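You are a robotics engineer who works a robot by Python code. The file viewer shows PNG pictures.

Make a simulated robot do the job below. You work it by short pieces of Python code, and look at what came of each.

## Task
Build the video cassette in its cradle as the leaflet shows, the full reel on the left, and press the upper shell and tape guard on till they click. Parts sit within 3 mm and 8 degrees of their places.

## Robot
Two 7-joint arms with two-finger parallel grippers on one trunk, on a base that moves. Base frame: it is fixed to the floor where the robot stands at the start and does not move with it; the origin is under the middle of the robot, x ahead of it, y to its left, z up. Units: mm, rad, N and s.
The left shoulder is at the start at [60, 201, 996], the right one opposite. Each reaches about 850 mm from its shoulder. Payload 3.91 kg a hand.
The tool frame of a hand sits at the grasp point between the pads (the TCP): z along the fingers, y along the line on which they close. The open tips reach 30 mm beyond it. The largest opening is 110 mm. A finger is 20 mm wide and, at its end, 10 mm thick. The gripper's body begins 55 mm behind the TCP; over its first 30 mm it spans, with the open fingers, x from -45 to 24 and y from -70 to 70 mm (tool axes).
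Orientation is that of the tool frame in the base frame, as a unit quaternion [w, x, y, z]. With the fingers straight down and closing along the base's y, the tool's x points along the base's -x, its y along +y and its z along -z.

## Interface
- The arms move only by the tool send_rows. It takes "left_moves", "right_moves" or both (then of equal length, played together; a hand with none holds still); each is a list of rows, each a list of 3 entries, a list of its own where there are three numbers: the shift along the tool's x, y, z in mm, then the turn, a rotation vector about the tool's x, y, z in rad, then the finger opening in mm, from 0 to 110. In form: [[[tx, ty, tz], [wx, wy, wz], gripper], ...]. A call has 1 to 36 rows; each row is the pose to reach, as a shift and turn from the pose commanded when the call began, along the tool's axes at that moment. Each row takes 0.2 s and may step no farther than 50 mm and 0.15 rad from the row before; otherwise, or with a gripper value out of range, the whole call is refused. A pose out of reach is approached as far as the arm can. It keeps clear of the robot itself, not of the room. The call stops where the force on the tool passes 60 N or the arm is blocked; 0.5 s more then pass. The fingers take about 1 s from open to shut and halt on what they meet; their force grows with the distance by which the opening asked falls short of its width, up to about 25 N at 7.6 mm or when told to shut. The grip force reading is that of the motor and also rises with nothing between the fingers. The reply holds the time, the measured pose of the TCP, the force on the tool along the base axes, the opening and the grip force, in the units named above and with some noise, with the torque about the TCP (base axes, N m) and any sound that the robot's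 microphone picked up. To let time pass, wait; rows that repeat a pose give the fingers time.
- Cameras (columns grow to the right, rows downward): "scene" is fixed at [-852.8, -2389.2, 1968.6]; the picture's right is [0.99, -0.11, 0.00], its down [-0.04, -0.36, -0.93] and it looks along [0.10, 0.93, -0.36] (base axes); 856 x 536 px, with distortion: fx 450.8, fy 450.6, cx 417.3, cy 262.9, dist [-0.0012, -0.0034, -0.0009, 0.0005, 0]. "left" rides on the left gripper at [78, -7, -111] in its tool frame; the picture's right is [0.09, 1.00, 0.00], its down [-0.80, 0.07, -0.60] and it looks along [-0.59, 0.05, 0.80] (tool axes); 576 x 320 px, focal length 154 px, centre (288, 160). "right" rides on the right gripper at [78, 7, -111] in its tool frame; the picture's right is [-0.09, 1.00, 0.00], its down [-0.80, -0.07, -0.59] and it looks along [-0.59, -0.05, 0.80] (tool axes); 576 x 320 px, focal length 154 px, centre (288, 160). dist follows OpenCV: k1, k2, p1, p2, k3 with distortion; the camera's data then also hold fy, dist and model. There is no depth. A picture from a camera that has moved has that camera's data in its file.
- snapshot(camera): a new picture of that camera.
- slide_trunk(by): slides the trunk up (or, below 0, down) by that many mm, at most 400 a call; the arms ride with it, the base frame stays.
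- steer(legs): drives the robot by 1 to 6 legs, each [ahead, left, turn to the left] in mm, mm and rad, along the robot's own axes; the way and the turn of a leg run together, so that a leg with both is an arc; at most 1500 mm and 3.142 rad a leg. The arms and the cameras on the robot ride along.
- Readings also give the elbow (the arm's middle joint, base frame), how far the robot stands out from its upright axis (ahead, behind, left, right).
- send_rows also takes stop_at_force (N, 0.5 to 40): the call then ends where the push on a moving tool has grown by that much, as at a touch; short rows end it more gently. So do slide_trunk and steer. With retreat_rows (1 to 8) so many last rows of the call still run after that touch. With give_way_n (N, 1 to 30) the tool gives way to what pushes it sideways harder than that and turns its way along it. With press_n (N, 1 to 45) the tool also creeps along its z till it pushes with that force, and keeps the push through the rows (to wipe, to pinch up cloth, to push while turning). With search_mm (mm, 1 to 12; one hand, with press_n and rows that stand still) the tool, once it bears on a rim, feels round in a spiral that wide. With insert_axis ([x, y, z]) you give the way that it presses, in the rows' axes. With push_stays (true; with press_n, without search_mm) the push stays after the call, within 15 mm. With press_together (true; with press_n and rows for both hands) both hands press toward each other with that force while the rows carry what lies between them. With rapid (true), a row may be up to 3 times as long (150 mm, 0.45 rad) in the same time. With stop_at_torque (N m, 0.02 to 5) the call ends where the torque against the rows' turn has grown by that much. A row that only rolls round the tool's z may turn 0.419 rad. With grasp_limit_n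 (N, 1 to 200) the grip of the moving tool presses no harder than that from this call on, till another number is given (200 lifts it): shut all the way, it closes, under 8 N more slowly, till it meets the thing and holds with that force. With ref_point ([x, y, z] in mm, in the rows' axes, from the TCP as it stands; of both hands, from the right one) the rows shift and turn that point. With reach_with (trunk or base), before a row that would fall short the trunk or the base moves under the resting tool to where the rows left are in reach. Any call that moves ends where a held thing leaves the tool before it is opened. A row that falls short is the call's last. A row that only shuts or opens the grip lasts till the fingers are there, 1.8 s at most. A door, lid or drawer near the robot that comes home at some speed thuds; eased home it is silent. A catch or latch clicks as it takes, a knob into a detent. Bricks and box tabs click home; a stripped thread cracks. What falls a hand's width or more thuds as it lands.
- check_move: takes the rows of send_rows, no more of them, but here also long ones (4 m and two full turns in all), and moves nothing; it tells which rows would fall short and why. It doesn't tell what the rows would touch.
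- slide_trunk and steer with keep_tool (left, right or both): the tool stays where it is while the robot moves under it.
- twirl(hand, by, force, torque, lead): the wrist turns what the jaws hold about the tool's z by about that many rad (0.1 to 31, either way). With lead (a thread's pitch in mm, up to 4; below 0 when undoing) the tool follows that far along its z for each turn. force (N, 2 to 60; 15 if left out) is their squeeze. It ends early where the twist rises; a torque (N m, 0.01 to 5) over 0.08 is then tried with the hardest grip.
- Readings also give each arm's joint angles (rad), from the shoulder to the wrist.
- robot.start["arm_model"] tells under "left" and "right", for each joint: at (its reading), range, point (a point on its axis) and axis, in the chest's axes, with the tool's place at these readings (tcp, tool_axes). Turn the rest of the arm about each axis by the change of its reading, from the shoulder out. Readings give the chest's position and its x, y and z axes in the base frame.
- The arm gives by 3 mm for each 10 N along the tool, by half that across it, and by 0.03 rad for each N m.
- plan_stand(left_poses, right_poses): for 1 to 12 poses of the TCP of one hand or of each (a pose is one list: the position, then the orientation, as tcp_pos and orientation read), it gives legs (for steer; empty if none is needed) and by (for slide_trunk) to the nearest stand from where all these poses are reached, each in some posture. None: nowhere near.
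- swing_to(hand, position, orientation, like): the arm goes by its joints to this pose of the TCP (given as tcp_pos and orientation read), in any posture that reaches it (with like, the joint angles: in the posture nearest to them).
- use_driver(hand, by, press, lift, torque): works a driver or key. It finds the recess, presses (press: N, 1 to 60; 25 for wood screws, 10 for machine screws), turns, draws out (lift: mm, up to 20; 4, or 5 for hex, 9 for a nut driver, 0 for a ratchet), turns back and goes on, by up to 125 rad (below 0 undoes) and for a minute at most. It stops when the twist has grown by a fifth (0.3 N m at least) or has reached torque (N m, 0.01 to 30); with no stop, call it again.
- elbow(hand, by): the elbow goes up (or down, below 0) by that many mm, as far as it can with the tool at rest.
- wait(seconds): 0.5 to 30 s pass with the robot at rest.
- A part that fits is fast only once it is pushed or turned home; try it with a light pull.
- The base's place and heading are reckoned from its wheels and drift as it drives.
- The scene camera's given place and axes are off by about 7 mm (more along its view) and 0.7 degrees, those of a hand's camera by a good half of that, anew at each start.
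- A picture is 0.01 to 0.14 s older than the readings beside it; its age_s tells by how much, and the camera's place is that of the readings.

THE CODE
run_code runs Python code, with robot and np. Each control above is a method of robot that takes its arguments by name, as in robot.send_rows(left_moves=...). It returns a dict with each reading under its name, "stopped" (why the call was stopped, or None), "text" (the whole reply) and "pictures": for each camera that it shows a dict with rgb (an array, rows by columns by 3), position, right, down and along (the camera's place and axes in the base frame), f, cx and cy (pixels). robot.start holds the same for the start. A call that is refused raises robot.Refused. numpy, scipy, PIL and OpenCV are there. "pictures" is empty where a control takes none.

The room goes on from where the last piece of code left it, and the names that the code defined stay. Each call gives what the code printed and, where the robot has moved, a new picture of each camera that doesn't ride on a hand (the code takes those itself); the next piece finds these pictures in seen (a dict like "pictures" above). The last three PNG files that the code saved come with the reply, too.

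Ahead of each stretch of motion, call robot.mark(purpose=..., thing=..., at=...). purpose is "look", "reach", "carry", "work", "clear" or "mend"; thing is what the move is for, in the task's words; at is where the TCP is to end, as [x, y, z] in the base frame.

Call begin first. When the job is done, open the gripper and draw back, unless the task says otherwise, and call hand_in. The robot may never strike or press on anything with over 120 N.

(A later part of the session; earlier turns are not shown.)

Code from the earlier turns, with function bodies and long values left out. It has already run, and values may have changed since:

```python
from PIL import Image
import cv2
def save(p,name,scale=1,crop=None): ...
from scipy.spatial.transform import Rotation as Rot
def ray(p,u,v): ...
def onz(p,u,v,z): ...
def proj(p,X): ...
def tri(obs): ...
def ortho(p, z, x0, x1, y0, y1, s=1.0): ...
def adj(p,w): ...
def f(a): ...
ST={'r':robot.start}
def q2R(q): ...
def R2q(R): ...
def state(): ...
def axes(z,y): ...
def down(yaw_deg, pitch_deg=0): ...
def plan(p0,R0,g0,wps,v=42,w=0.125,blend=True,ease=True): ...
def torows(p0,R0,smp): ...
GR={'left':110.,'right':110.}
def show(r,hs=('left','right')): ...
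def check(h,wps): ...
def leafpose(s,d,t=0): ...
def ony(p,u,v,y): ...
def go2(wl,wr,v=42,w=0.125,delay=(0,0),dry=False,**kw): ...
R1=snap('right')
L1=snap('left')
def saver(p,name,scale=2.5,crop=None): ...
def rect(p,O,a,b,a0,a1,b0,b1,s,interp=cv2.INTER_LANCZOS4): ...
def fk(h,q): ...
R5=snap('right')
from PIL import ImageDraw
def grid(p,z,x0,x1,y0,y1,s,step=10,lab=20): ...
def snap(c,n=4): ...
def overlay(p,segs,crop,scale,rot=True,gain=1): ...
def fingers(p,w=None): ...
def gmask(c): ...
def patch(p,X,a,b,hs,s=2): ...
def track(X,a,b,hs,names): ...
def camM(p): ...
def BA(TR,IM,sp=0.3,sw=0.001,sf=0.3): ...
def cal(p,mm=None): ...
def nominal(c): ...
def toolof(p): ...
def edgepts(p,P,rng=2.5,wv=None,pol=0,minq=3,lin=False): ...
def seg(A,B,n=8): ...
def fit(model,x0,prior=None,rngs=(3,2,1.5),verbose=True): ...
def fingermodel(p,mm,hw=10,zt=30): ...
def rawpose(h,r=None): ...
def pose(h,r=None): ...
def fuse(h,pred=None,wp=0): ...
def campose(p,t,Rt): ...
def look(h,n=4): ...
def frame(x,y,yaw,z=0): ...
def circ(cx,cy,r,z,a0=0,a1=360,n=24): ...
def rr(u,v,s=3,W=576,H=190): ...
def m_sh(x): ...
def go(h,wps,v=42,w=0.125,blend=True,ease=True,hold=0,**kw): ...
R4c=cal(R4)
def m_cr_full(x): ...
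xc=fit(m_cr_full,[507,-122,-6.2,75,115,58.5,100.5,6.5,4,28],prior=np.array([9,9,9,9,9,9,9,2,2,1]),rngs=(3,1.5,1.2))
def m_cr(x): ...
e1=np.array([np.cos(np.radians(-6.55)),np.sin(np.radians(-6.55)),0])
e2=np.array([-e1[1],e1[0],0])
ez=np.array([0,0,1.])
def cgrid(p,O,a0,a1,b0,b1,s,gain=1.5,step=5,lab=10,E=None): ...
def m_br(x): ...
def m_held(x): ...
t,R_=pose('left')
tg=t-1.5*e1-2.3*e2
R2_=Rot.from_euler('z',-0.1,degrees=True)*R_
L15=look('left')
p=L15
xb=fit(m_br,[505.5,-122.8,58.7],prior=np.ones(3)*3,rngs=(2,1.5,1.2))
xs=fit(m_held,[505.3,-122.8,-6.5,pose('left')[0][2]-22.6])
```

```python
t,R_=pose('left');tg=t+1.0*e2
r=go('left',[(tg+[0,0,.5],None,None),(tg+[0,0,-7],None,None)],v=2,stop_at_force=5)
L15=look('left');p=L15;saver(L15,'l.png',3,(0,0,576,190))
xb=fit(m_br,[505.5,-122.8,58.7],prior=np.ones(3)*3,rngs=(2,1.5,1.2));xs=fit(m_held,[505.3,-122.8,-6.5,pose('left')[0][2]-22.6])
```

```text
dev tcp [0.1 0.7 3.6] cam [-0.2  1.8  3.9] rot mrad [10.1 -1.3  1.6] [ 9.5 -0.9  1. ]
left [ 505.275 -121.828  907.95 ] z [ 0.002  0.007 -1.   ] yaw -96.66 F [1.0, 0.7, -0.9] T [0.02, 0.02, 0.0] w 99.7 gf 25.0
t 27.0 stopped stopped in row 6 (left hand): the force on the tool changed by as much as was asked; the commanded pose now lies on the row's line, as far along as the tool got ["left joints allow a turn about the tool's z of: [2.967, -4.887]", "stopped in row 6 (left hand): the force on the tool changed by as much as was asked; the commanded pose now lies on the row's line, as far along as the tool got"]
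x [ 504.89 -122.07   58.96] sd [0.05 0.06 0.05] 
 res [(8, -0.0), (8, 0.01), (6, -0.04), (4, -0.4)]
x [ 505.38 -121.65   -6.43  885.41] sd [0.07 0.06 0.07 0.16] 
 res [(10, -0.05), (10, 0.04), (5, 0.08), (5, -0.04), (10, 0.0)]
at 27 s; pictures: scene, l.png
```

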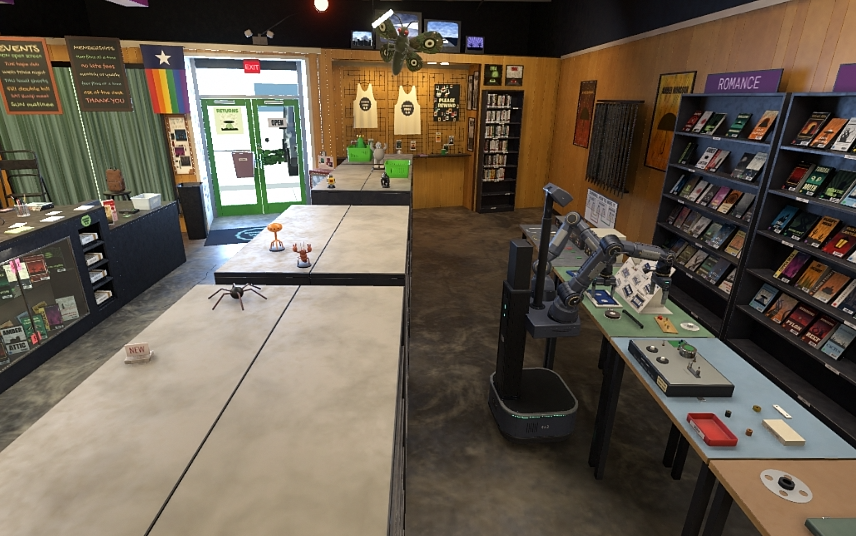

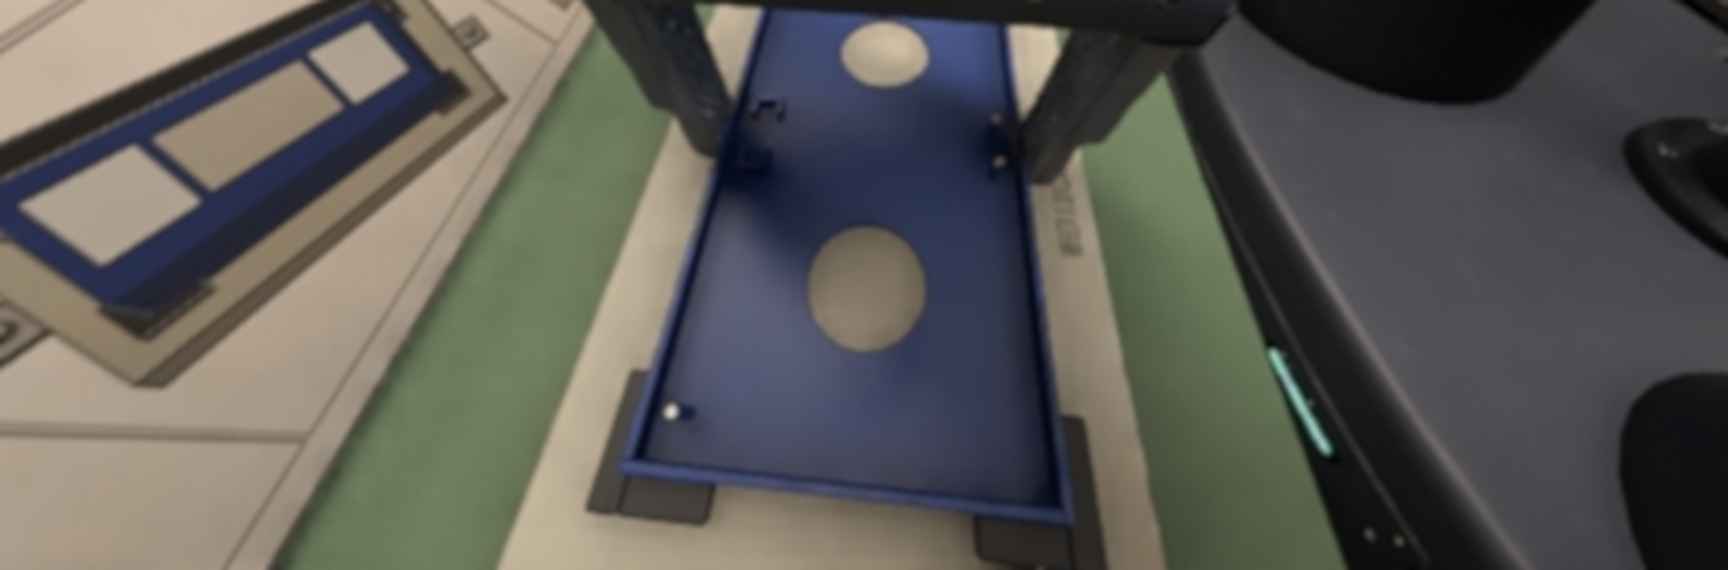

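```python
t,R_=pose('left')
robot.mark(purpose='clear',thing='lower shell',at=[510,-112,965])
go('left',[(None,None,110)],ease=False)
L16=look('left')
go('left',[(t+[0,0,25],None,110),([507,-118,965],None,110)])
L17=look('left')
saver(L17,'l.png',3,(0,0,576,190))
for p in(L16,L17):
    xs=fit(m_held,[505.3,-122.3,-6.5,884.5])
Image.fromarray(cgrid(L17,[xs[0],xs[1],874],-70,70,-115,115,7,1.5)).save('a.png')
```

```text
dev tcp [ 0.1 -0.8 -1. ] cam [ 0.8 -1.5 -0.9] rot mrad [-6.8 -1.2 -2.5] [-8.8  2.5 -0.6]
left [ 505.39  -122.108  907.708] z [ 0.001  0.005 -1.   ] yaw -96.69 F [0.2, -0.2, 0.3] T [0.0, 0.01, -0.02] w 109.9 gf 0.1
t 27.5 stopped None ["left joints allow a turn about the tool's z of: [2.967, -4.887]"]
  dev tcp [-1.5  0.  -0.7] cam [-0.5  0.6  0. ] rot mrad [-6.   2.9 -2.1] [-8.6  1.7 -1.1]
left [ 506.746 -117.924  964.913] z [ 0.001  0.003 -1.   ] yaw -96.71 F [0.3, 0.0, 0.1] T [-0.02, -0.01, -0.01] w 109.9 gf 0.0
t 28.5 stopped None ["left joints allow a turn about the tool's z of: [2.967, -4.887]"]
x [ 505.38 -121.78   -6.46  885.84] sd [0.1  0.08 0.11 0.16] 
 res [(10, -0.07), (10, 0.04), (5, 0.18), (5, -0.2), (10, 0.12)]
x [ 505.55 -121.73   -6.47  884.83] sd [0.1  0.09 0.11 0.38] 
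 res [(10, -0.24), (10, 0.07), (6, 0.18), (6, -0.05), (10, 0.0)]
at 29 s; pictures: scene, l.png, a.png
```

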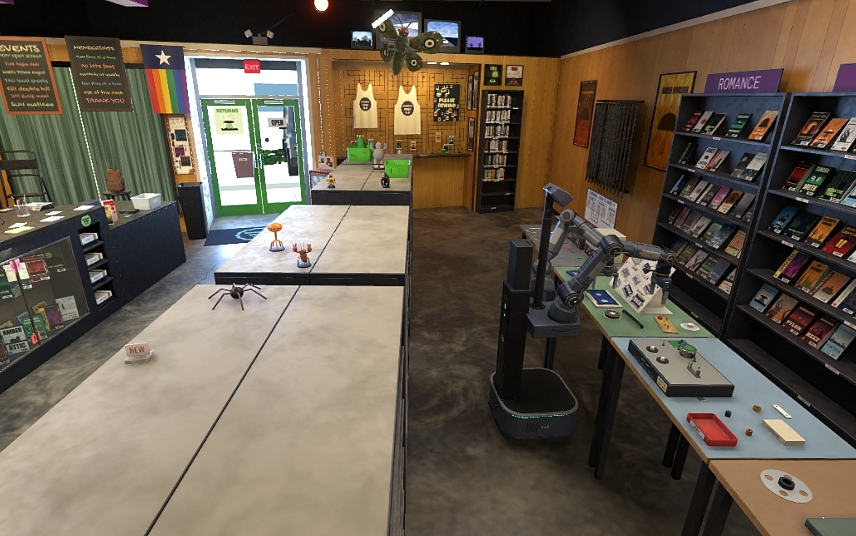

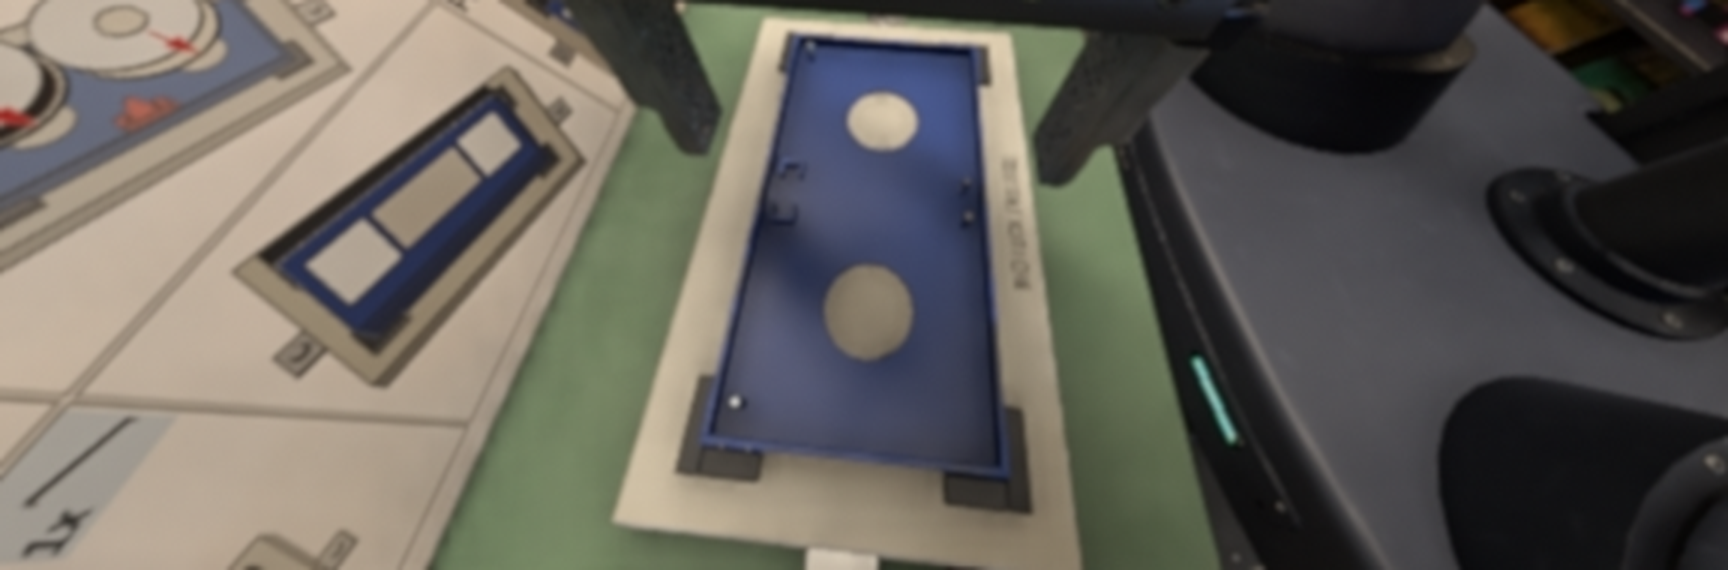

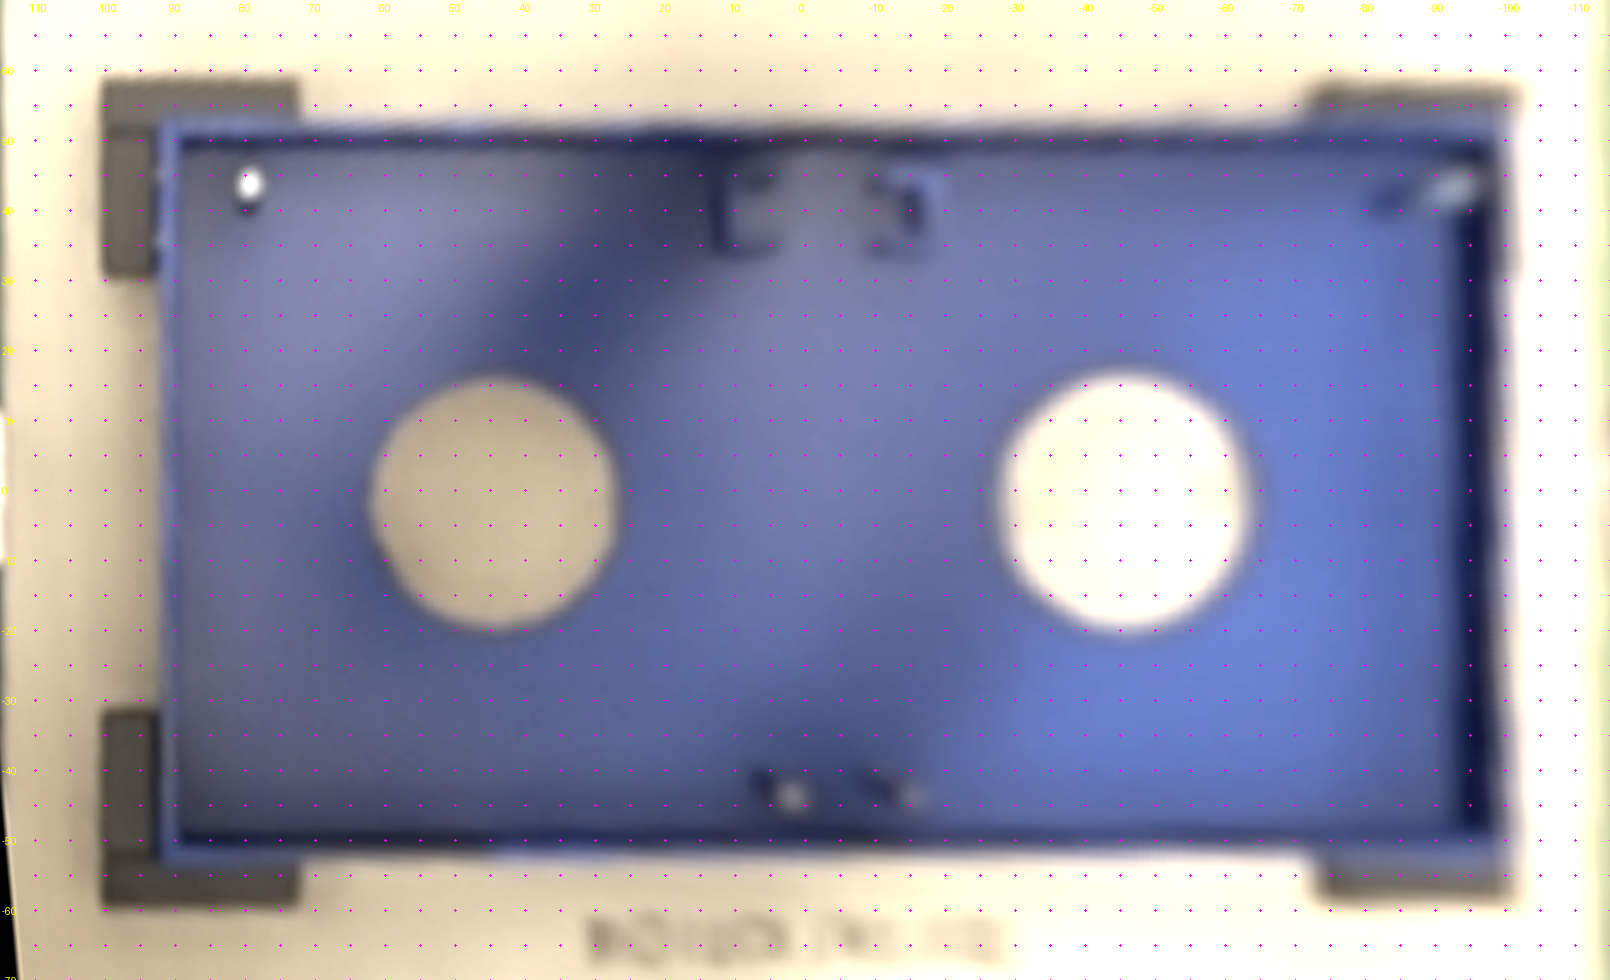

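```python
C0=np.array([505.5,-122,874.]);YAW=-6.5
def S_(a,b,z=0):return C0+a*e1+b*e2+z*ez
def pre2post(p):
    Q=Rot.from_rotvec([0,0,-2.79e-3]);q=dict(p);q['position']=Q.apply(p['position'])+[1.89,-0.68,0]
    for k in('right','down','along'):q[k]=Q.apply(p[k])
    return q
R5c=cal(R5);R1c=pre2post(cal(R1));R1c['position']=R1c['position']+[.3,-1,-.5]
for n,a,b in[('A',(428,524),(395,447)),('B',(1068,735),(1287,600)),('h1',(290,663),(412,578)),('h2',(390,695),(545,607)),('pin',(557,675),(665,612)),('Y',(822,716),(1010,598)),('boardc',(1240,575),(1215,522))]:
    print(n,tri([(R5c,*rr(*a,12,325,192)),(R1c,*rr(*b,9,170,75))]))
grid(R5c,881,620,720,-540,-370,9).save('a.png')
L1c=pre2post(cal(L1));grid(L1c,872.5,470,620,120,350,6).save('b.png')
```

```text
A (array([ 715.402, -419.024,  884.287]), [array([0.1, 0.1]), array([-0.3, -0.2])])
B (array([ 661.094, -503.633,  885.711]), [array([-0.1, -0.1]), array([0.3, 0.2])])
h1 (array([ 696.328, -394.282,  881.91 ]), [array([0.1, 0.1]), array([-0.2, -0.1])])
h2 (array([ 688.493, -408.277,  881.159]), [array([0., 0.]), array([-0.1, -0.1])])
pin (array([ 691.023, -434.891,  873.454]), [array([0.1, 0.1]), array([-0.2, -0.1])])
Y (array([ 671.296, -469.843,  884.439]), [array([-0.1, -0.1]), array([0.2, 0.1])])
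boardc (array([ 689.899, -551.05 ,  867.675]), [array([-0.2, -0.3]), array([0.7, 0.4])])
at 29 s; pictures: a.png, b.png
```

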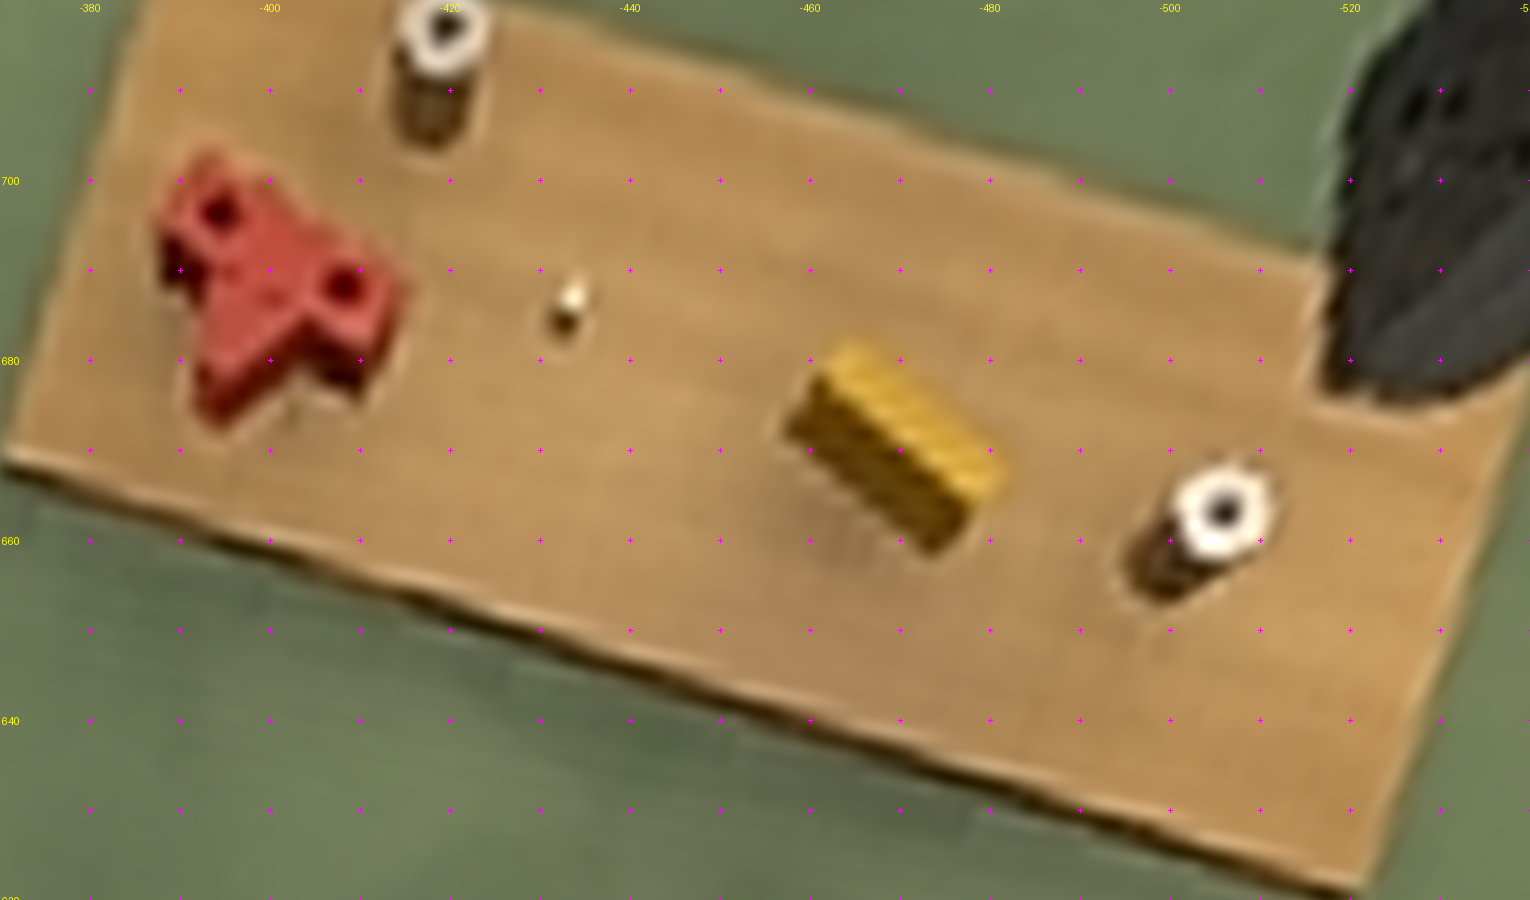

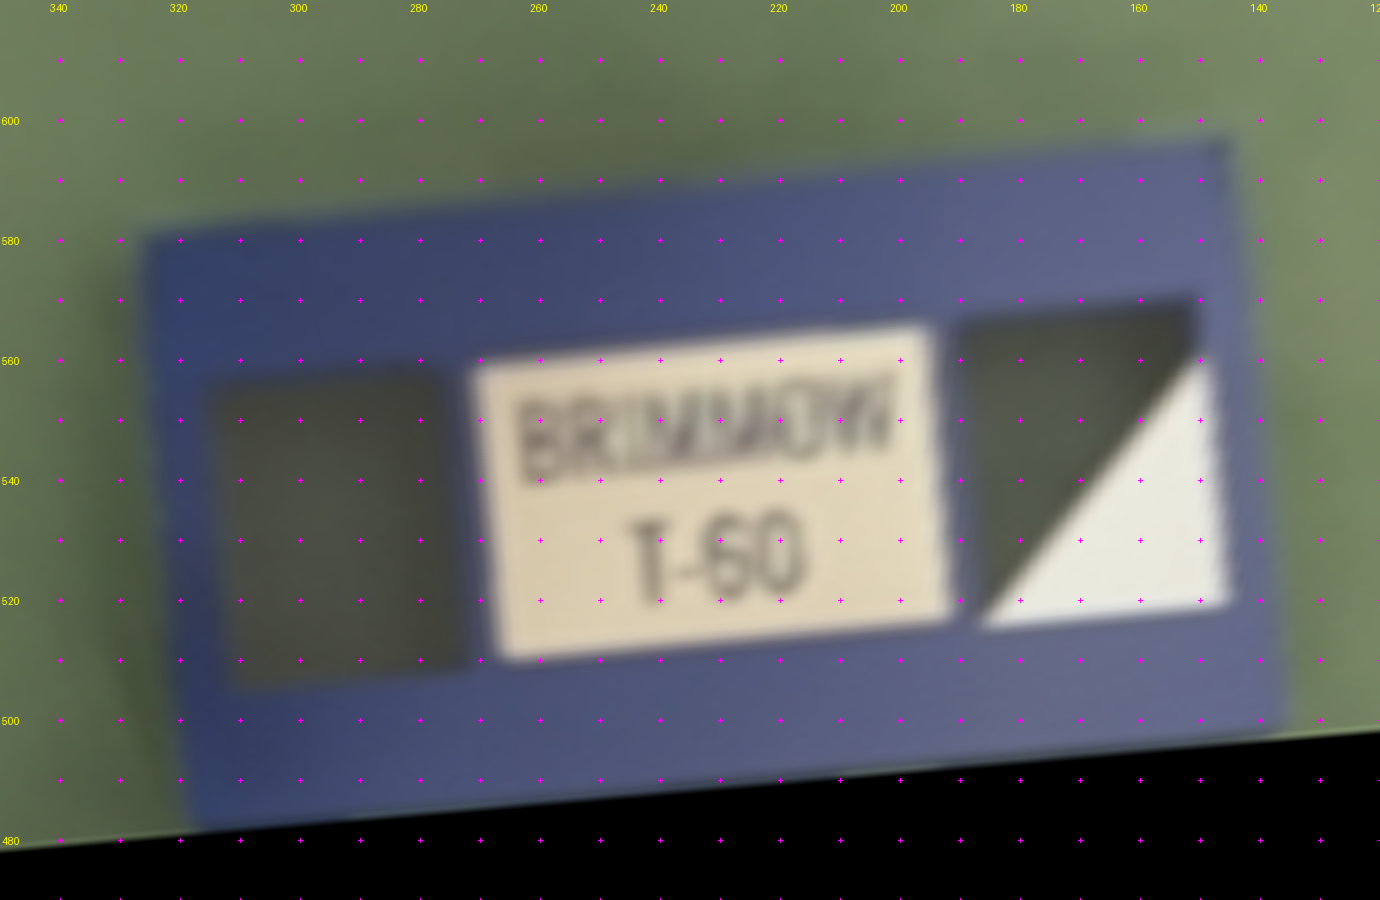

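```python
def go2(wl,wr,v=42,w=0.125,delay=(0,0),dry=False,**kw):
    sm={}
    for h,wps,dl in(('left',wl,delay[0]),('right',wr,delay[1])):
        p0,R0=pose(h);sm[h]=[(p0,R0,GR[h])]*dl+plan(p0,R0,GR[h],wps,v,w)
    n=max(len(s) for s in sm.values())
    for h in sm: sm[h]+=[sm[h][-1]]*(n-len(sm[h]))
    assert n<=36,n
    a={h+'_moves':torows(*pose(h),sm[h]) for h in sm}
    if dry: print(n,robot.check_move(**a)['text']);return
    r=robot.send_rows(**a,**kw);ST['r']=r
    for h in sm:
        GR[h]=sm[h][-1][2];fuse(h,sm[h][-1],0 if r['stopped'] or np.linalg.norm(rawpose(h)[0]-sm[h][-1][0])>4 else 1.2)
    show(r);return r
robot.mark(purpose='reach',thing='guide roller',at=[715.4,-419,908])
go2([([535,228,1010],down(-85),110)],[([712,-419,965],down(-20),40),([715.4,-419,926],down(-20),26)])
R6=look('right');L18=look('left')
saver(R6,'r.png',8,(188,70,388,192))
grid(R6,885,670,740,-460,-370,14,5,10).save('a.png')
```

```text
dev tcp [ 0.2 -0.1 -3.6] cam [-1.4  0.3 -2.9] rot mrad [-8.5 -0.4 -1. ] [-6.4  1.8 -2.3]
  dev tcp [ 1.3  0.4 -0.4] cam [-0.   0.   0.9] rot mrad [4.6 3.2 1.3] [ 2.4  1.8 -2.4]
left [ 534.611  228.078 1007.961] z [-0.    -0.005 -1.   ] yaw -85.06 F [-0.6, -0.4, -0.9] T [0.02, 0.01, 0.02] w 109.9 gf 0.1
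right [ 715.796 -418.868  926.154] z [-0.002  0.002 -1.   ] yaw -20.02 F [0.2, -0.3, 0.1] T [-0.02, -0.01, -0.01] w 26.5 gf 0.0
t 31.7 stopped None ["left joints allow a turn about the tool's z of: [1.396, -4.538]", "right joints allow a turn about the tool's z of: [3.316, -3.665]"]
at 32 s; pictures: scene, r.png, a.png
```

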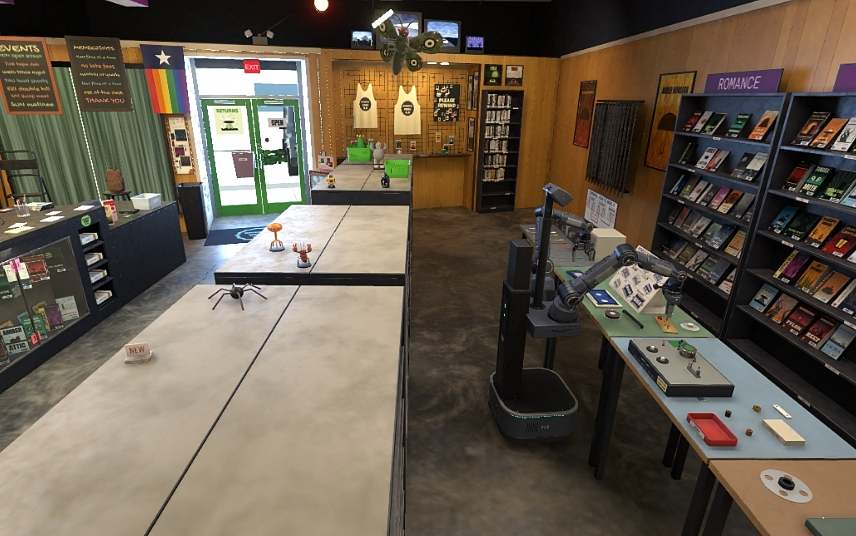

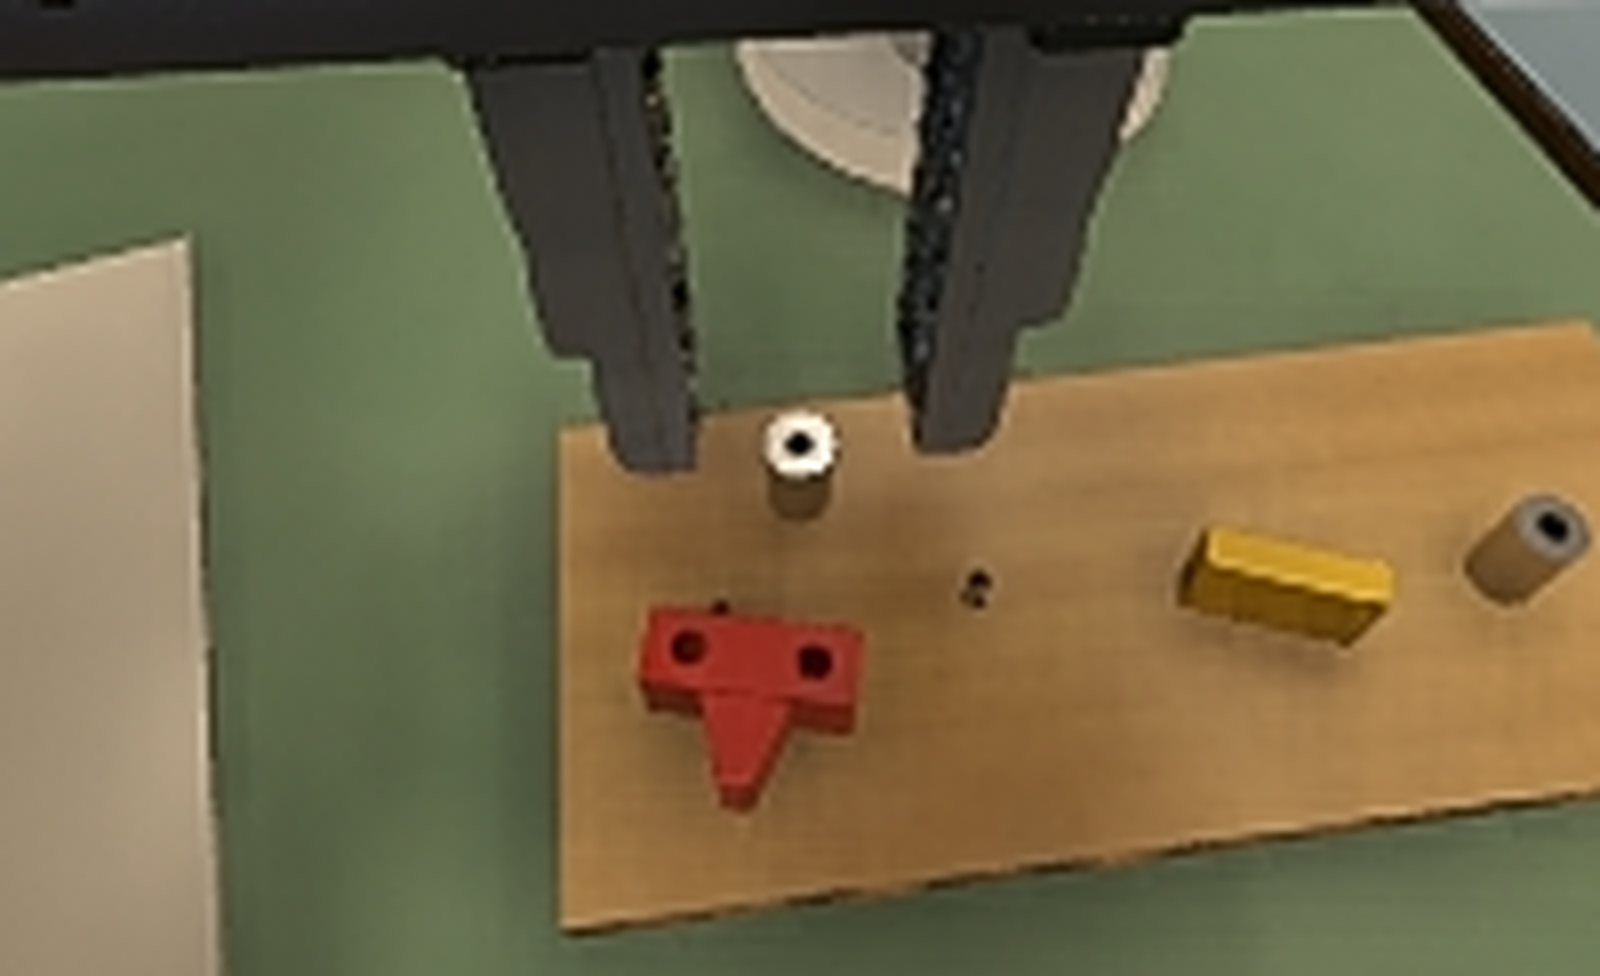

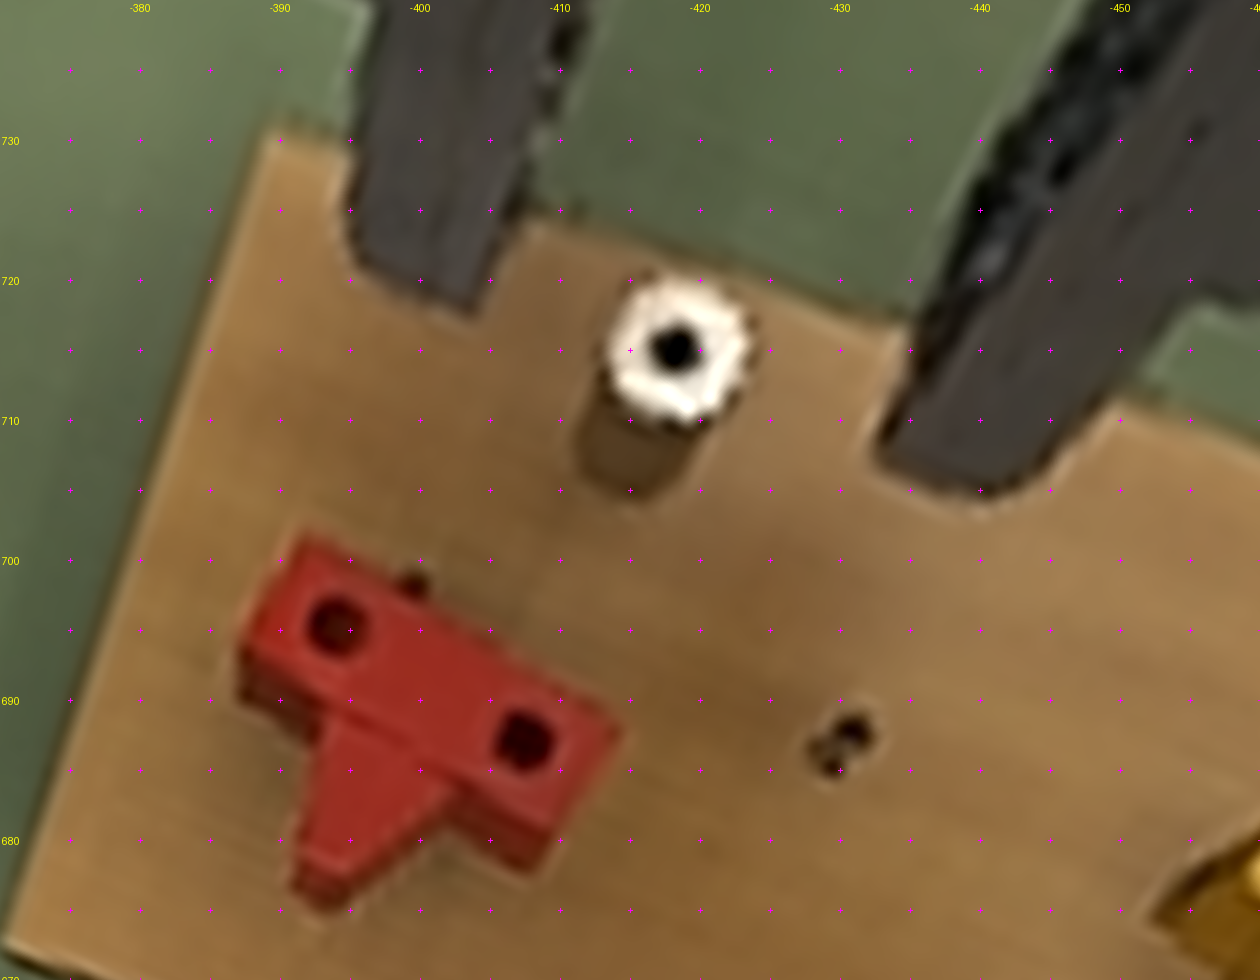

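```python
for n,a,b,c in[('A',(428,524),(395,447),(799,443)),('B',(1068,735),(1287,600),(1551,526)),('h1',(290,663),(412,578),(688,647)),('h2',(390,695),(545,607),(815,661)),('pin',(557,675),(665,612),(980,581)),('Y',(822,716),(1010,598),(1297,562)),('boardc',(1240,575),(1215,522),(1588,319)),('b2',(230,480),None,(562,432)),('b3',(147,859),None,(559,928))]:
    print(n,tri([(R5c,*rr(*a,12,325,192)),(R6,*rr(*c,8,388,192))]+([(R1c,*rr(*b,9,170,75))] if b else [])))
def facing(p,cx,cy):
    return np.degrees(np.arctan2(p['position'][1]-cy,p['position'][0]-cx))
def m_roll(x):
    a=facing(p,x[0],x[1])
    return [(p,circ(x[0],x[1],x[2],ZR,0,345,16)),(p,circ(x[0],x[1],x[3],ZR,0,320,9)),(p,circ(x[0],x[1],x[2],ZR-x[4],a-60,a+60,7))]
p=R6;ZR=884
fit(m_roll,[715.5,-418.6,5,2,16],prior=np.ones(5)*3,rngs=(1.5,1.2))
X=onz(R6,*rr(1551,526,8,388,192),884);fit(m_roll,[X[0],X[1],5,2,16],prior=np.ones(5)*3,rngs=(1.5,1.2))
overlay(R6,fingers(R6),(250,110,330,190),14,gain=1.6).save('a.png')
```

```text
A (array([ 715.353, -418.751,  884.418]), [array([0.2, 0.1]), array([-0.3,  0. ]), array([-0.1, -0.2])])
B (array([ 661.968, -503.987,  884.768]), [array([0.1, 0.1]), array([-1.3, -0.4]), array([ 1.1, -0. ])])
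h1 (array([ 696.354, -394.259,  881.915]), [array([0.1, 0.1]), array([-0.1, -0. ]), array([-0.1, -0.1])])
h2 (array([ 688.391, -408.177,  881.241]), [array([0.1, 0. ]), array([-0. ,  0.1]), array([-0.1, -0.1])])
pin (array([ 691.023, -434.747,  873.492]), [array([0.1, 0.1]), array([-0.2,  0. ]), array([-0.1, -0.1])])
Y (array([ 672.131, -470.253,  883.798]), [array([-0.1,  0.2]), array([-0.7, -0.7]), array([0.9, 0.2])])
boardc (array([ 690.136, -550.872,  867.23 ]), [array([ 0. , -0.3]), array([-0.7,  0.2]), array([1. , 0.1])])
b2 (array([ 739.714, -389.634,  868.834]), [array([-0.1,  0.1]), array([ 0.1, -0.1])])
b3 (array([ 676.532, -368.394,  865.025]), [array([ 0.2, -0. ]), array([-0.4,  0.2])])
x [ 715.54 -418.52    4.74    1.71   15.07] sd [0.1  0.09 0.09 0.11 0.46] 
 res [(16, -0.03), (9, 0.01), (7, -0.01)]
x [ 662.71 -503.85    4.67    1.75   15.71] sd [0.08 0.1  0.09 0.1  0.31] 
 res [(15, 0.01), (9, -0.0), (7, 0.02)]
at 32 s; pictures: a.png
```

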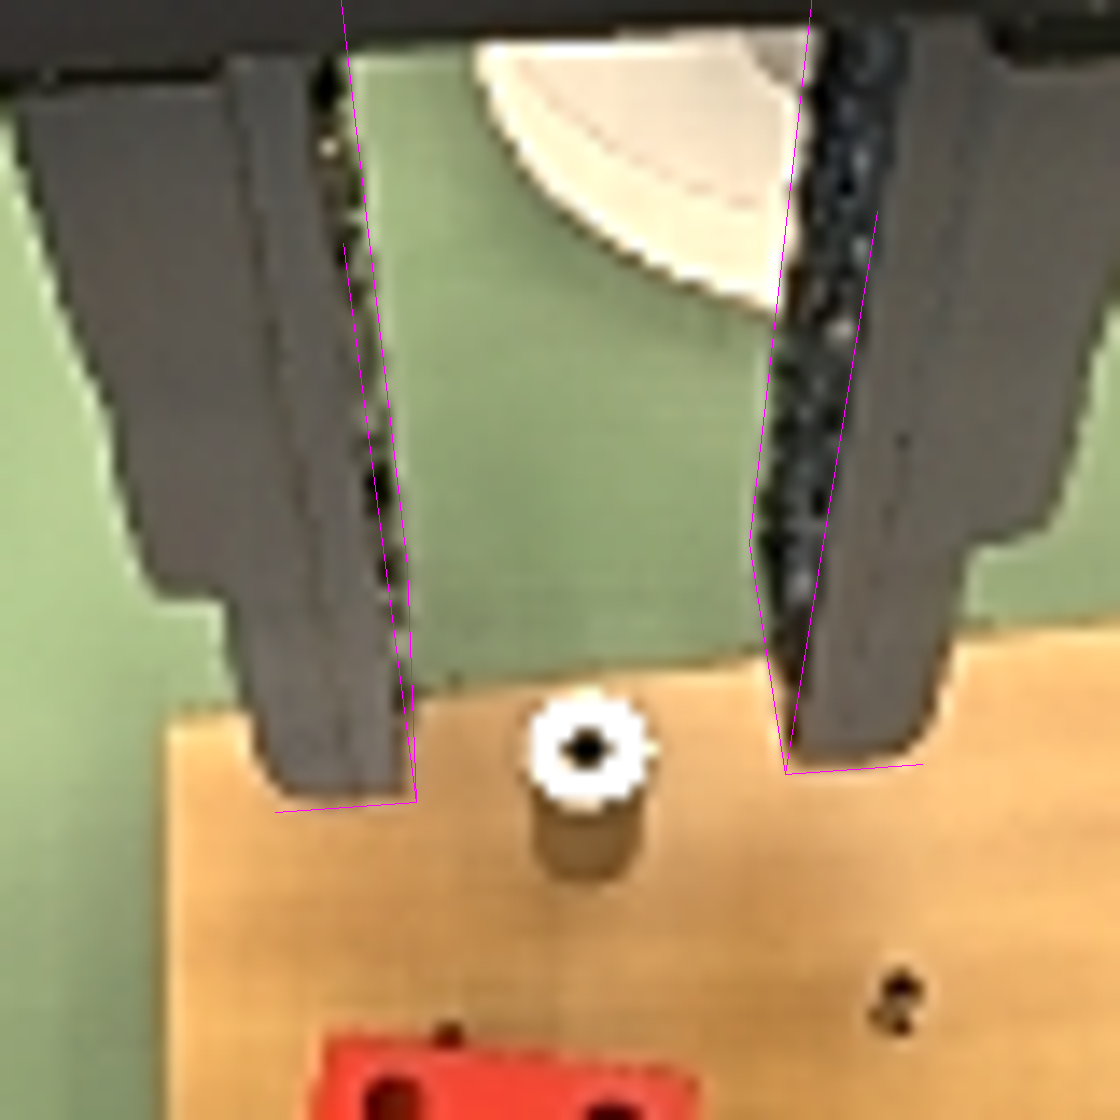

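```python
go('right',[([715.5,-418.5,906.8],None,18)],v=10)
p=look('right');fit(m_roll,[715.5,-418.6,4.7,1.8,16],prior=np.ones(5)*3,rngs=(1.5,1.2))
go('right',[(None,None,0)],ease=False)
R7=p=look('right');xr=fit(m_roll,[715.5,-418.6,4.7,1.8,16],prior=np.array([3,3,.1,.3,2]),rngs=(1.5,1.2))
t,R_=pose('right');print('in tool',R_.inv().apply([xr[0],xr[1],884]-t))
overlay(R7,[circ(xr[0],xr[1],4.75,884),circ(xr[0],xr[1],4.75,868)],(250,110,330,170),14,gain=1.6).save('a.png')
```

```text
dev tcp [-0.1 -0.6 -0.7] cam [-0.1 -1.3 -1.3] rot mrad [-0.6 -3.9 -0.3] [-0.2 -4.5 -1.1]
right [ 715.478 -418.733  906.556] z [-0.001  0.002 -1.   ] yaw -20.03 F [-0.3, 0.1, -0.2] T [0.0, 0.0, 0.01] w 18.8 gf 0.1
t 32.8 stopped None ["right joints allow a turn about the tool's z of: [3.316, -3.665]"]
x [ 715.66 -418.35    4.62    1.7    15.74] sd [0.09 0.08 0.08 0.1  0.4 ] 
 res [(16, 0.0), (9, 0.04), (7, -0.01)]
  dev tcp [-0.2 -0.2 -0.2] cam [-0.  -0.8 -0.8] rot mrad [-0.5 -2.8 -0.1] [-0.3 -2.6 -0.9]
right [ 715.45  -418.859  906.441] z [ 0.     0.002 -1.   ] yaw -20.04 F [0.2, -0.5, -0.8] T [-0.03, 0.0, 0.02] w 8.5 gf 25.4
t 33.5 stopped None ["right joints allow a turn about the tool's z of: [3.316, -3.665]"]
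x [ 715.77 -418.85    4.62    1.76   15.91] sd [0.13 0.11 0.1  0.12 0.45] 
 res [(16, 0.02), (9, -0.05), (7, -0.02)]
in tool [-0.307  0.074 22.441]
at 34 s; pictures: scene, a.png
```

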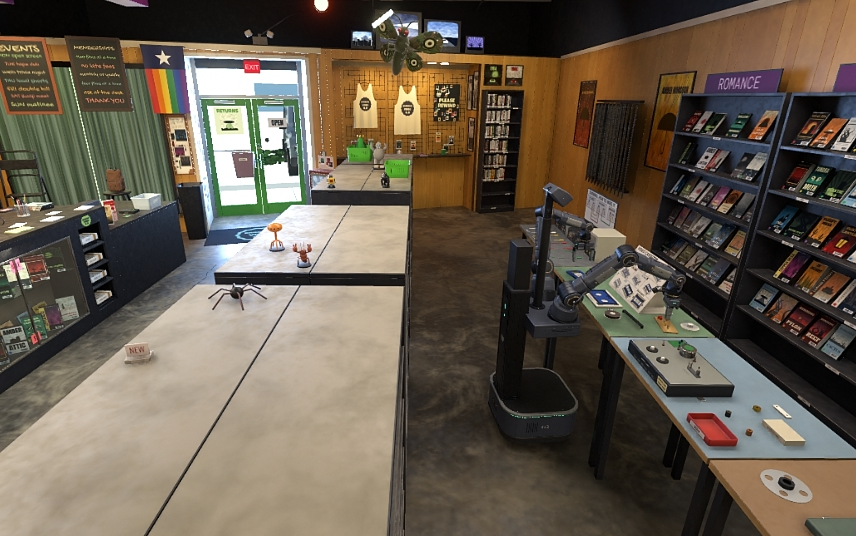

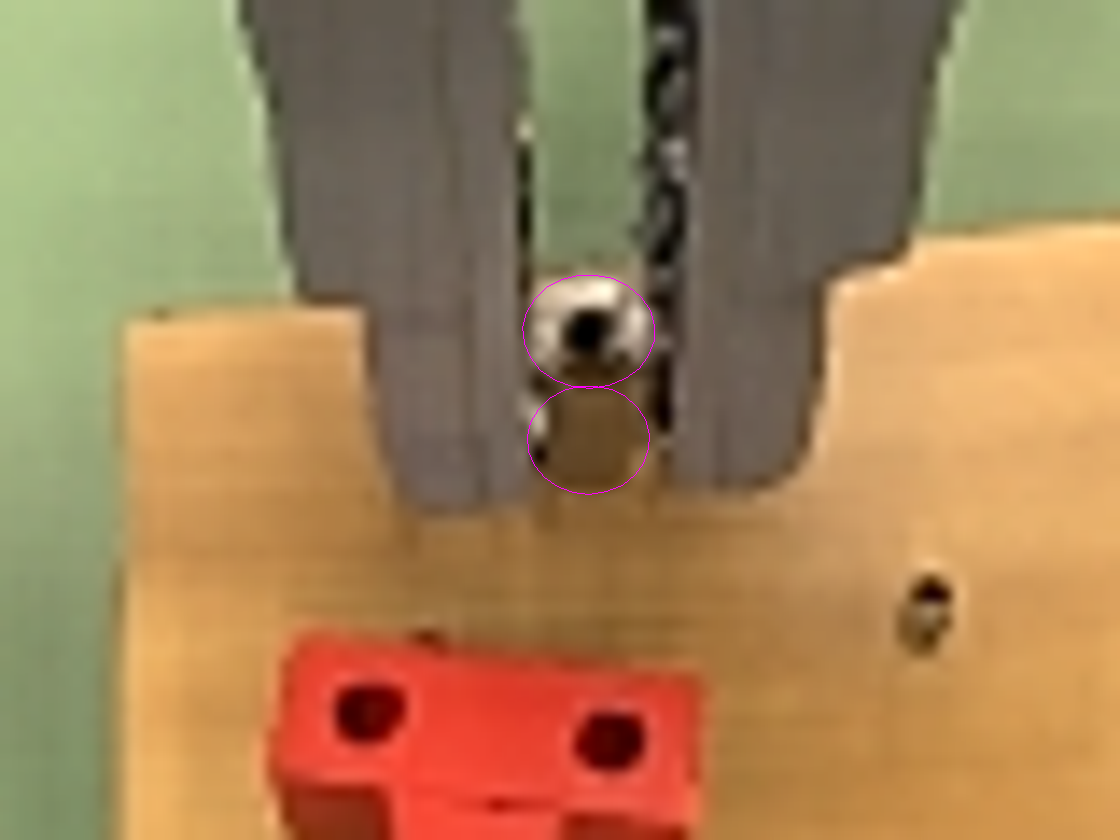

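```python
t,R_=pose('right');P1=S_(41,80)
robot.mark(purpose='carry',thing='guide roller',at=[P1[0],P1[1],916])
wp=[(t+[0,0,30],None,None),([580,-405,960],down(-12),None),([P1[0]-3,P1[1]-30,958],down(YAW),None),([P1[0],P1[1],943],None,None)]
check('right',wp)
go('right',wp)
R8=look('right')
saver(R8,'r.png',5,(60,0,388,192))
Image.fromarray(cgrid(R8,S_(0,0),-70,70,-115,115,7,1.5)).save('a.png')
```

```text
15 every row is in reach
  dev tcp [-0.6  0.4 -1.4] cam [ 0.1 -0.3 -0.9] rot mrad [-4.1 -1.8 -0.7] [-2.9 -0.9 -2.1]
right [555.238 -47.181 942.348] z [ 0.001 -0.002 -1.   ] yaw -6.55 F [0.4, -0.1, 0.1] T [0.01, -0.02, 0.02] w 8.4 gf 25.0
t 37.6 stopped None ["right joints allow a turn about the tool's z of: [2.967, -4.538]"]
at 38 s; pictures: scene, r.png, a.png
```

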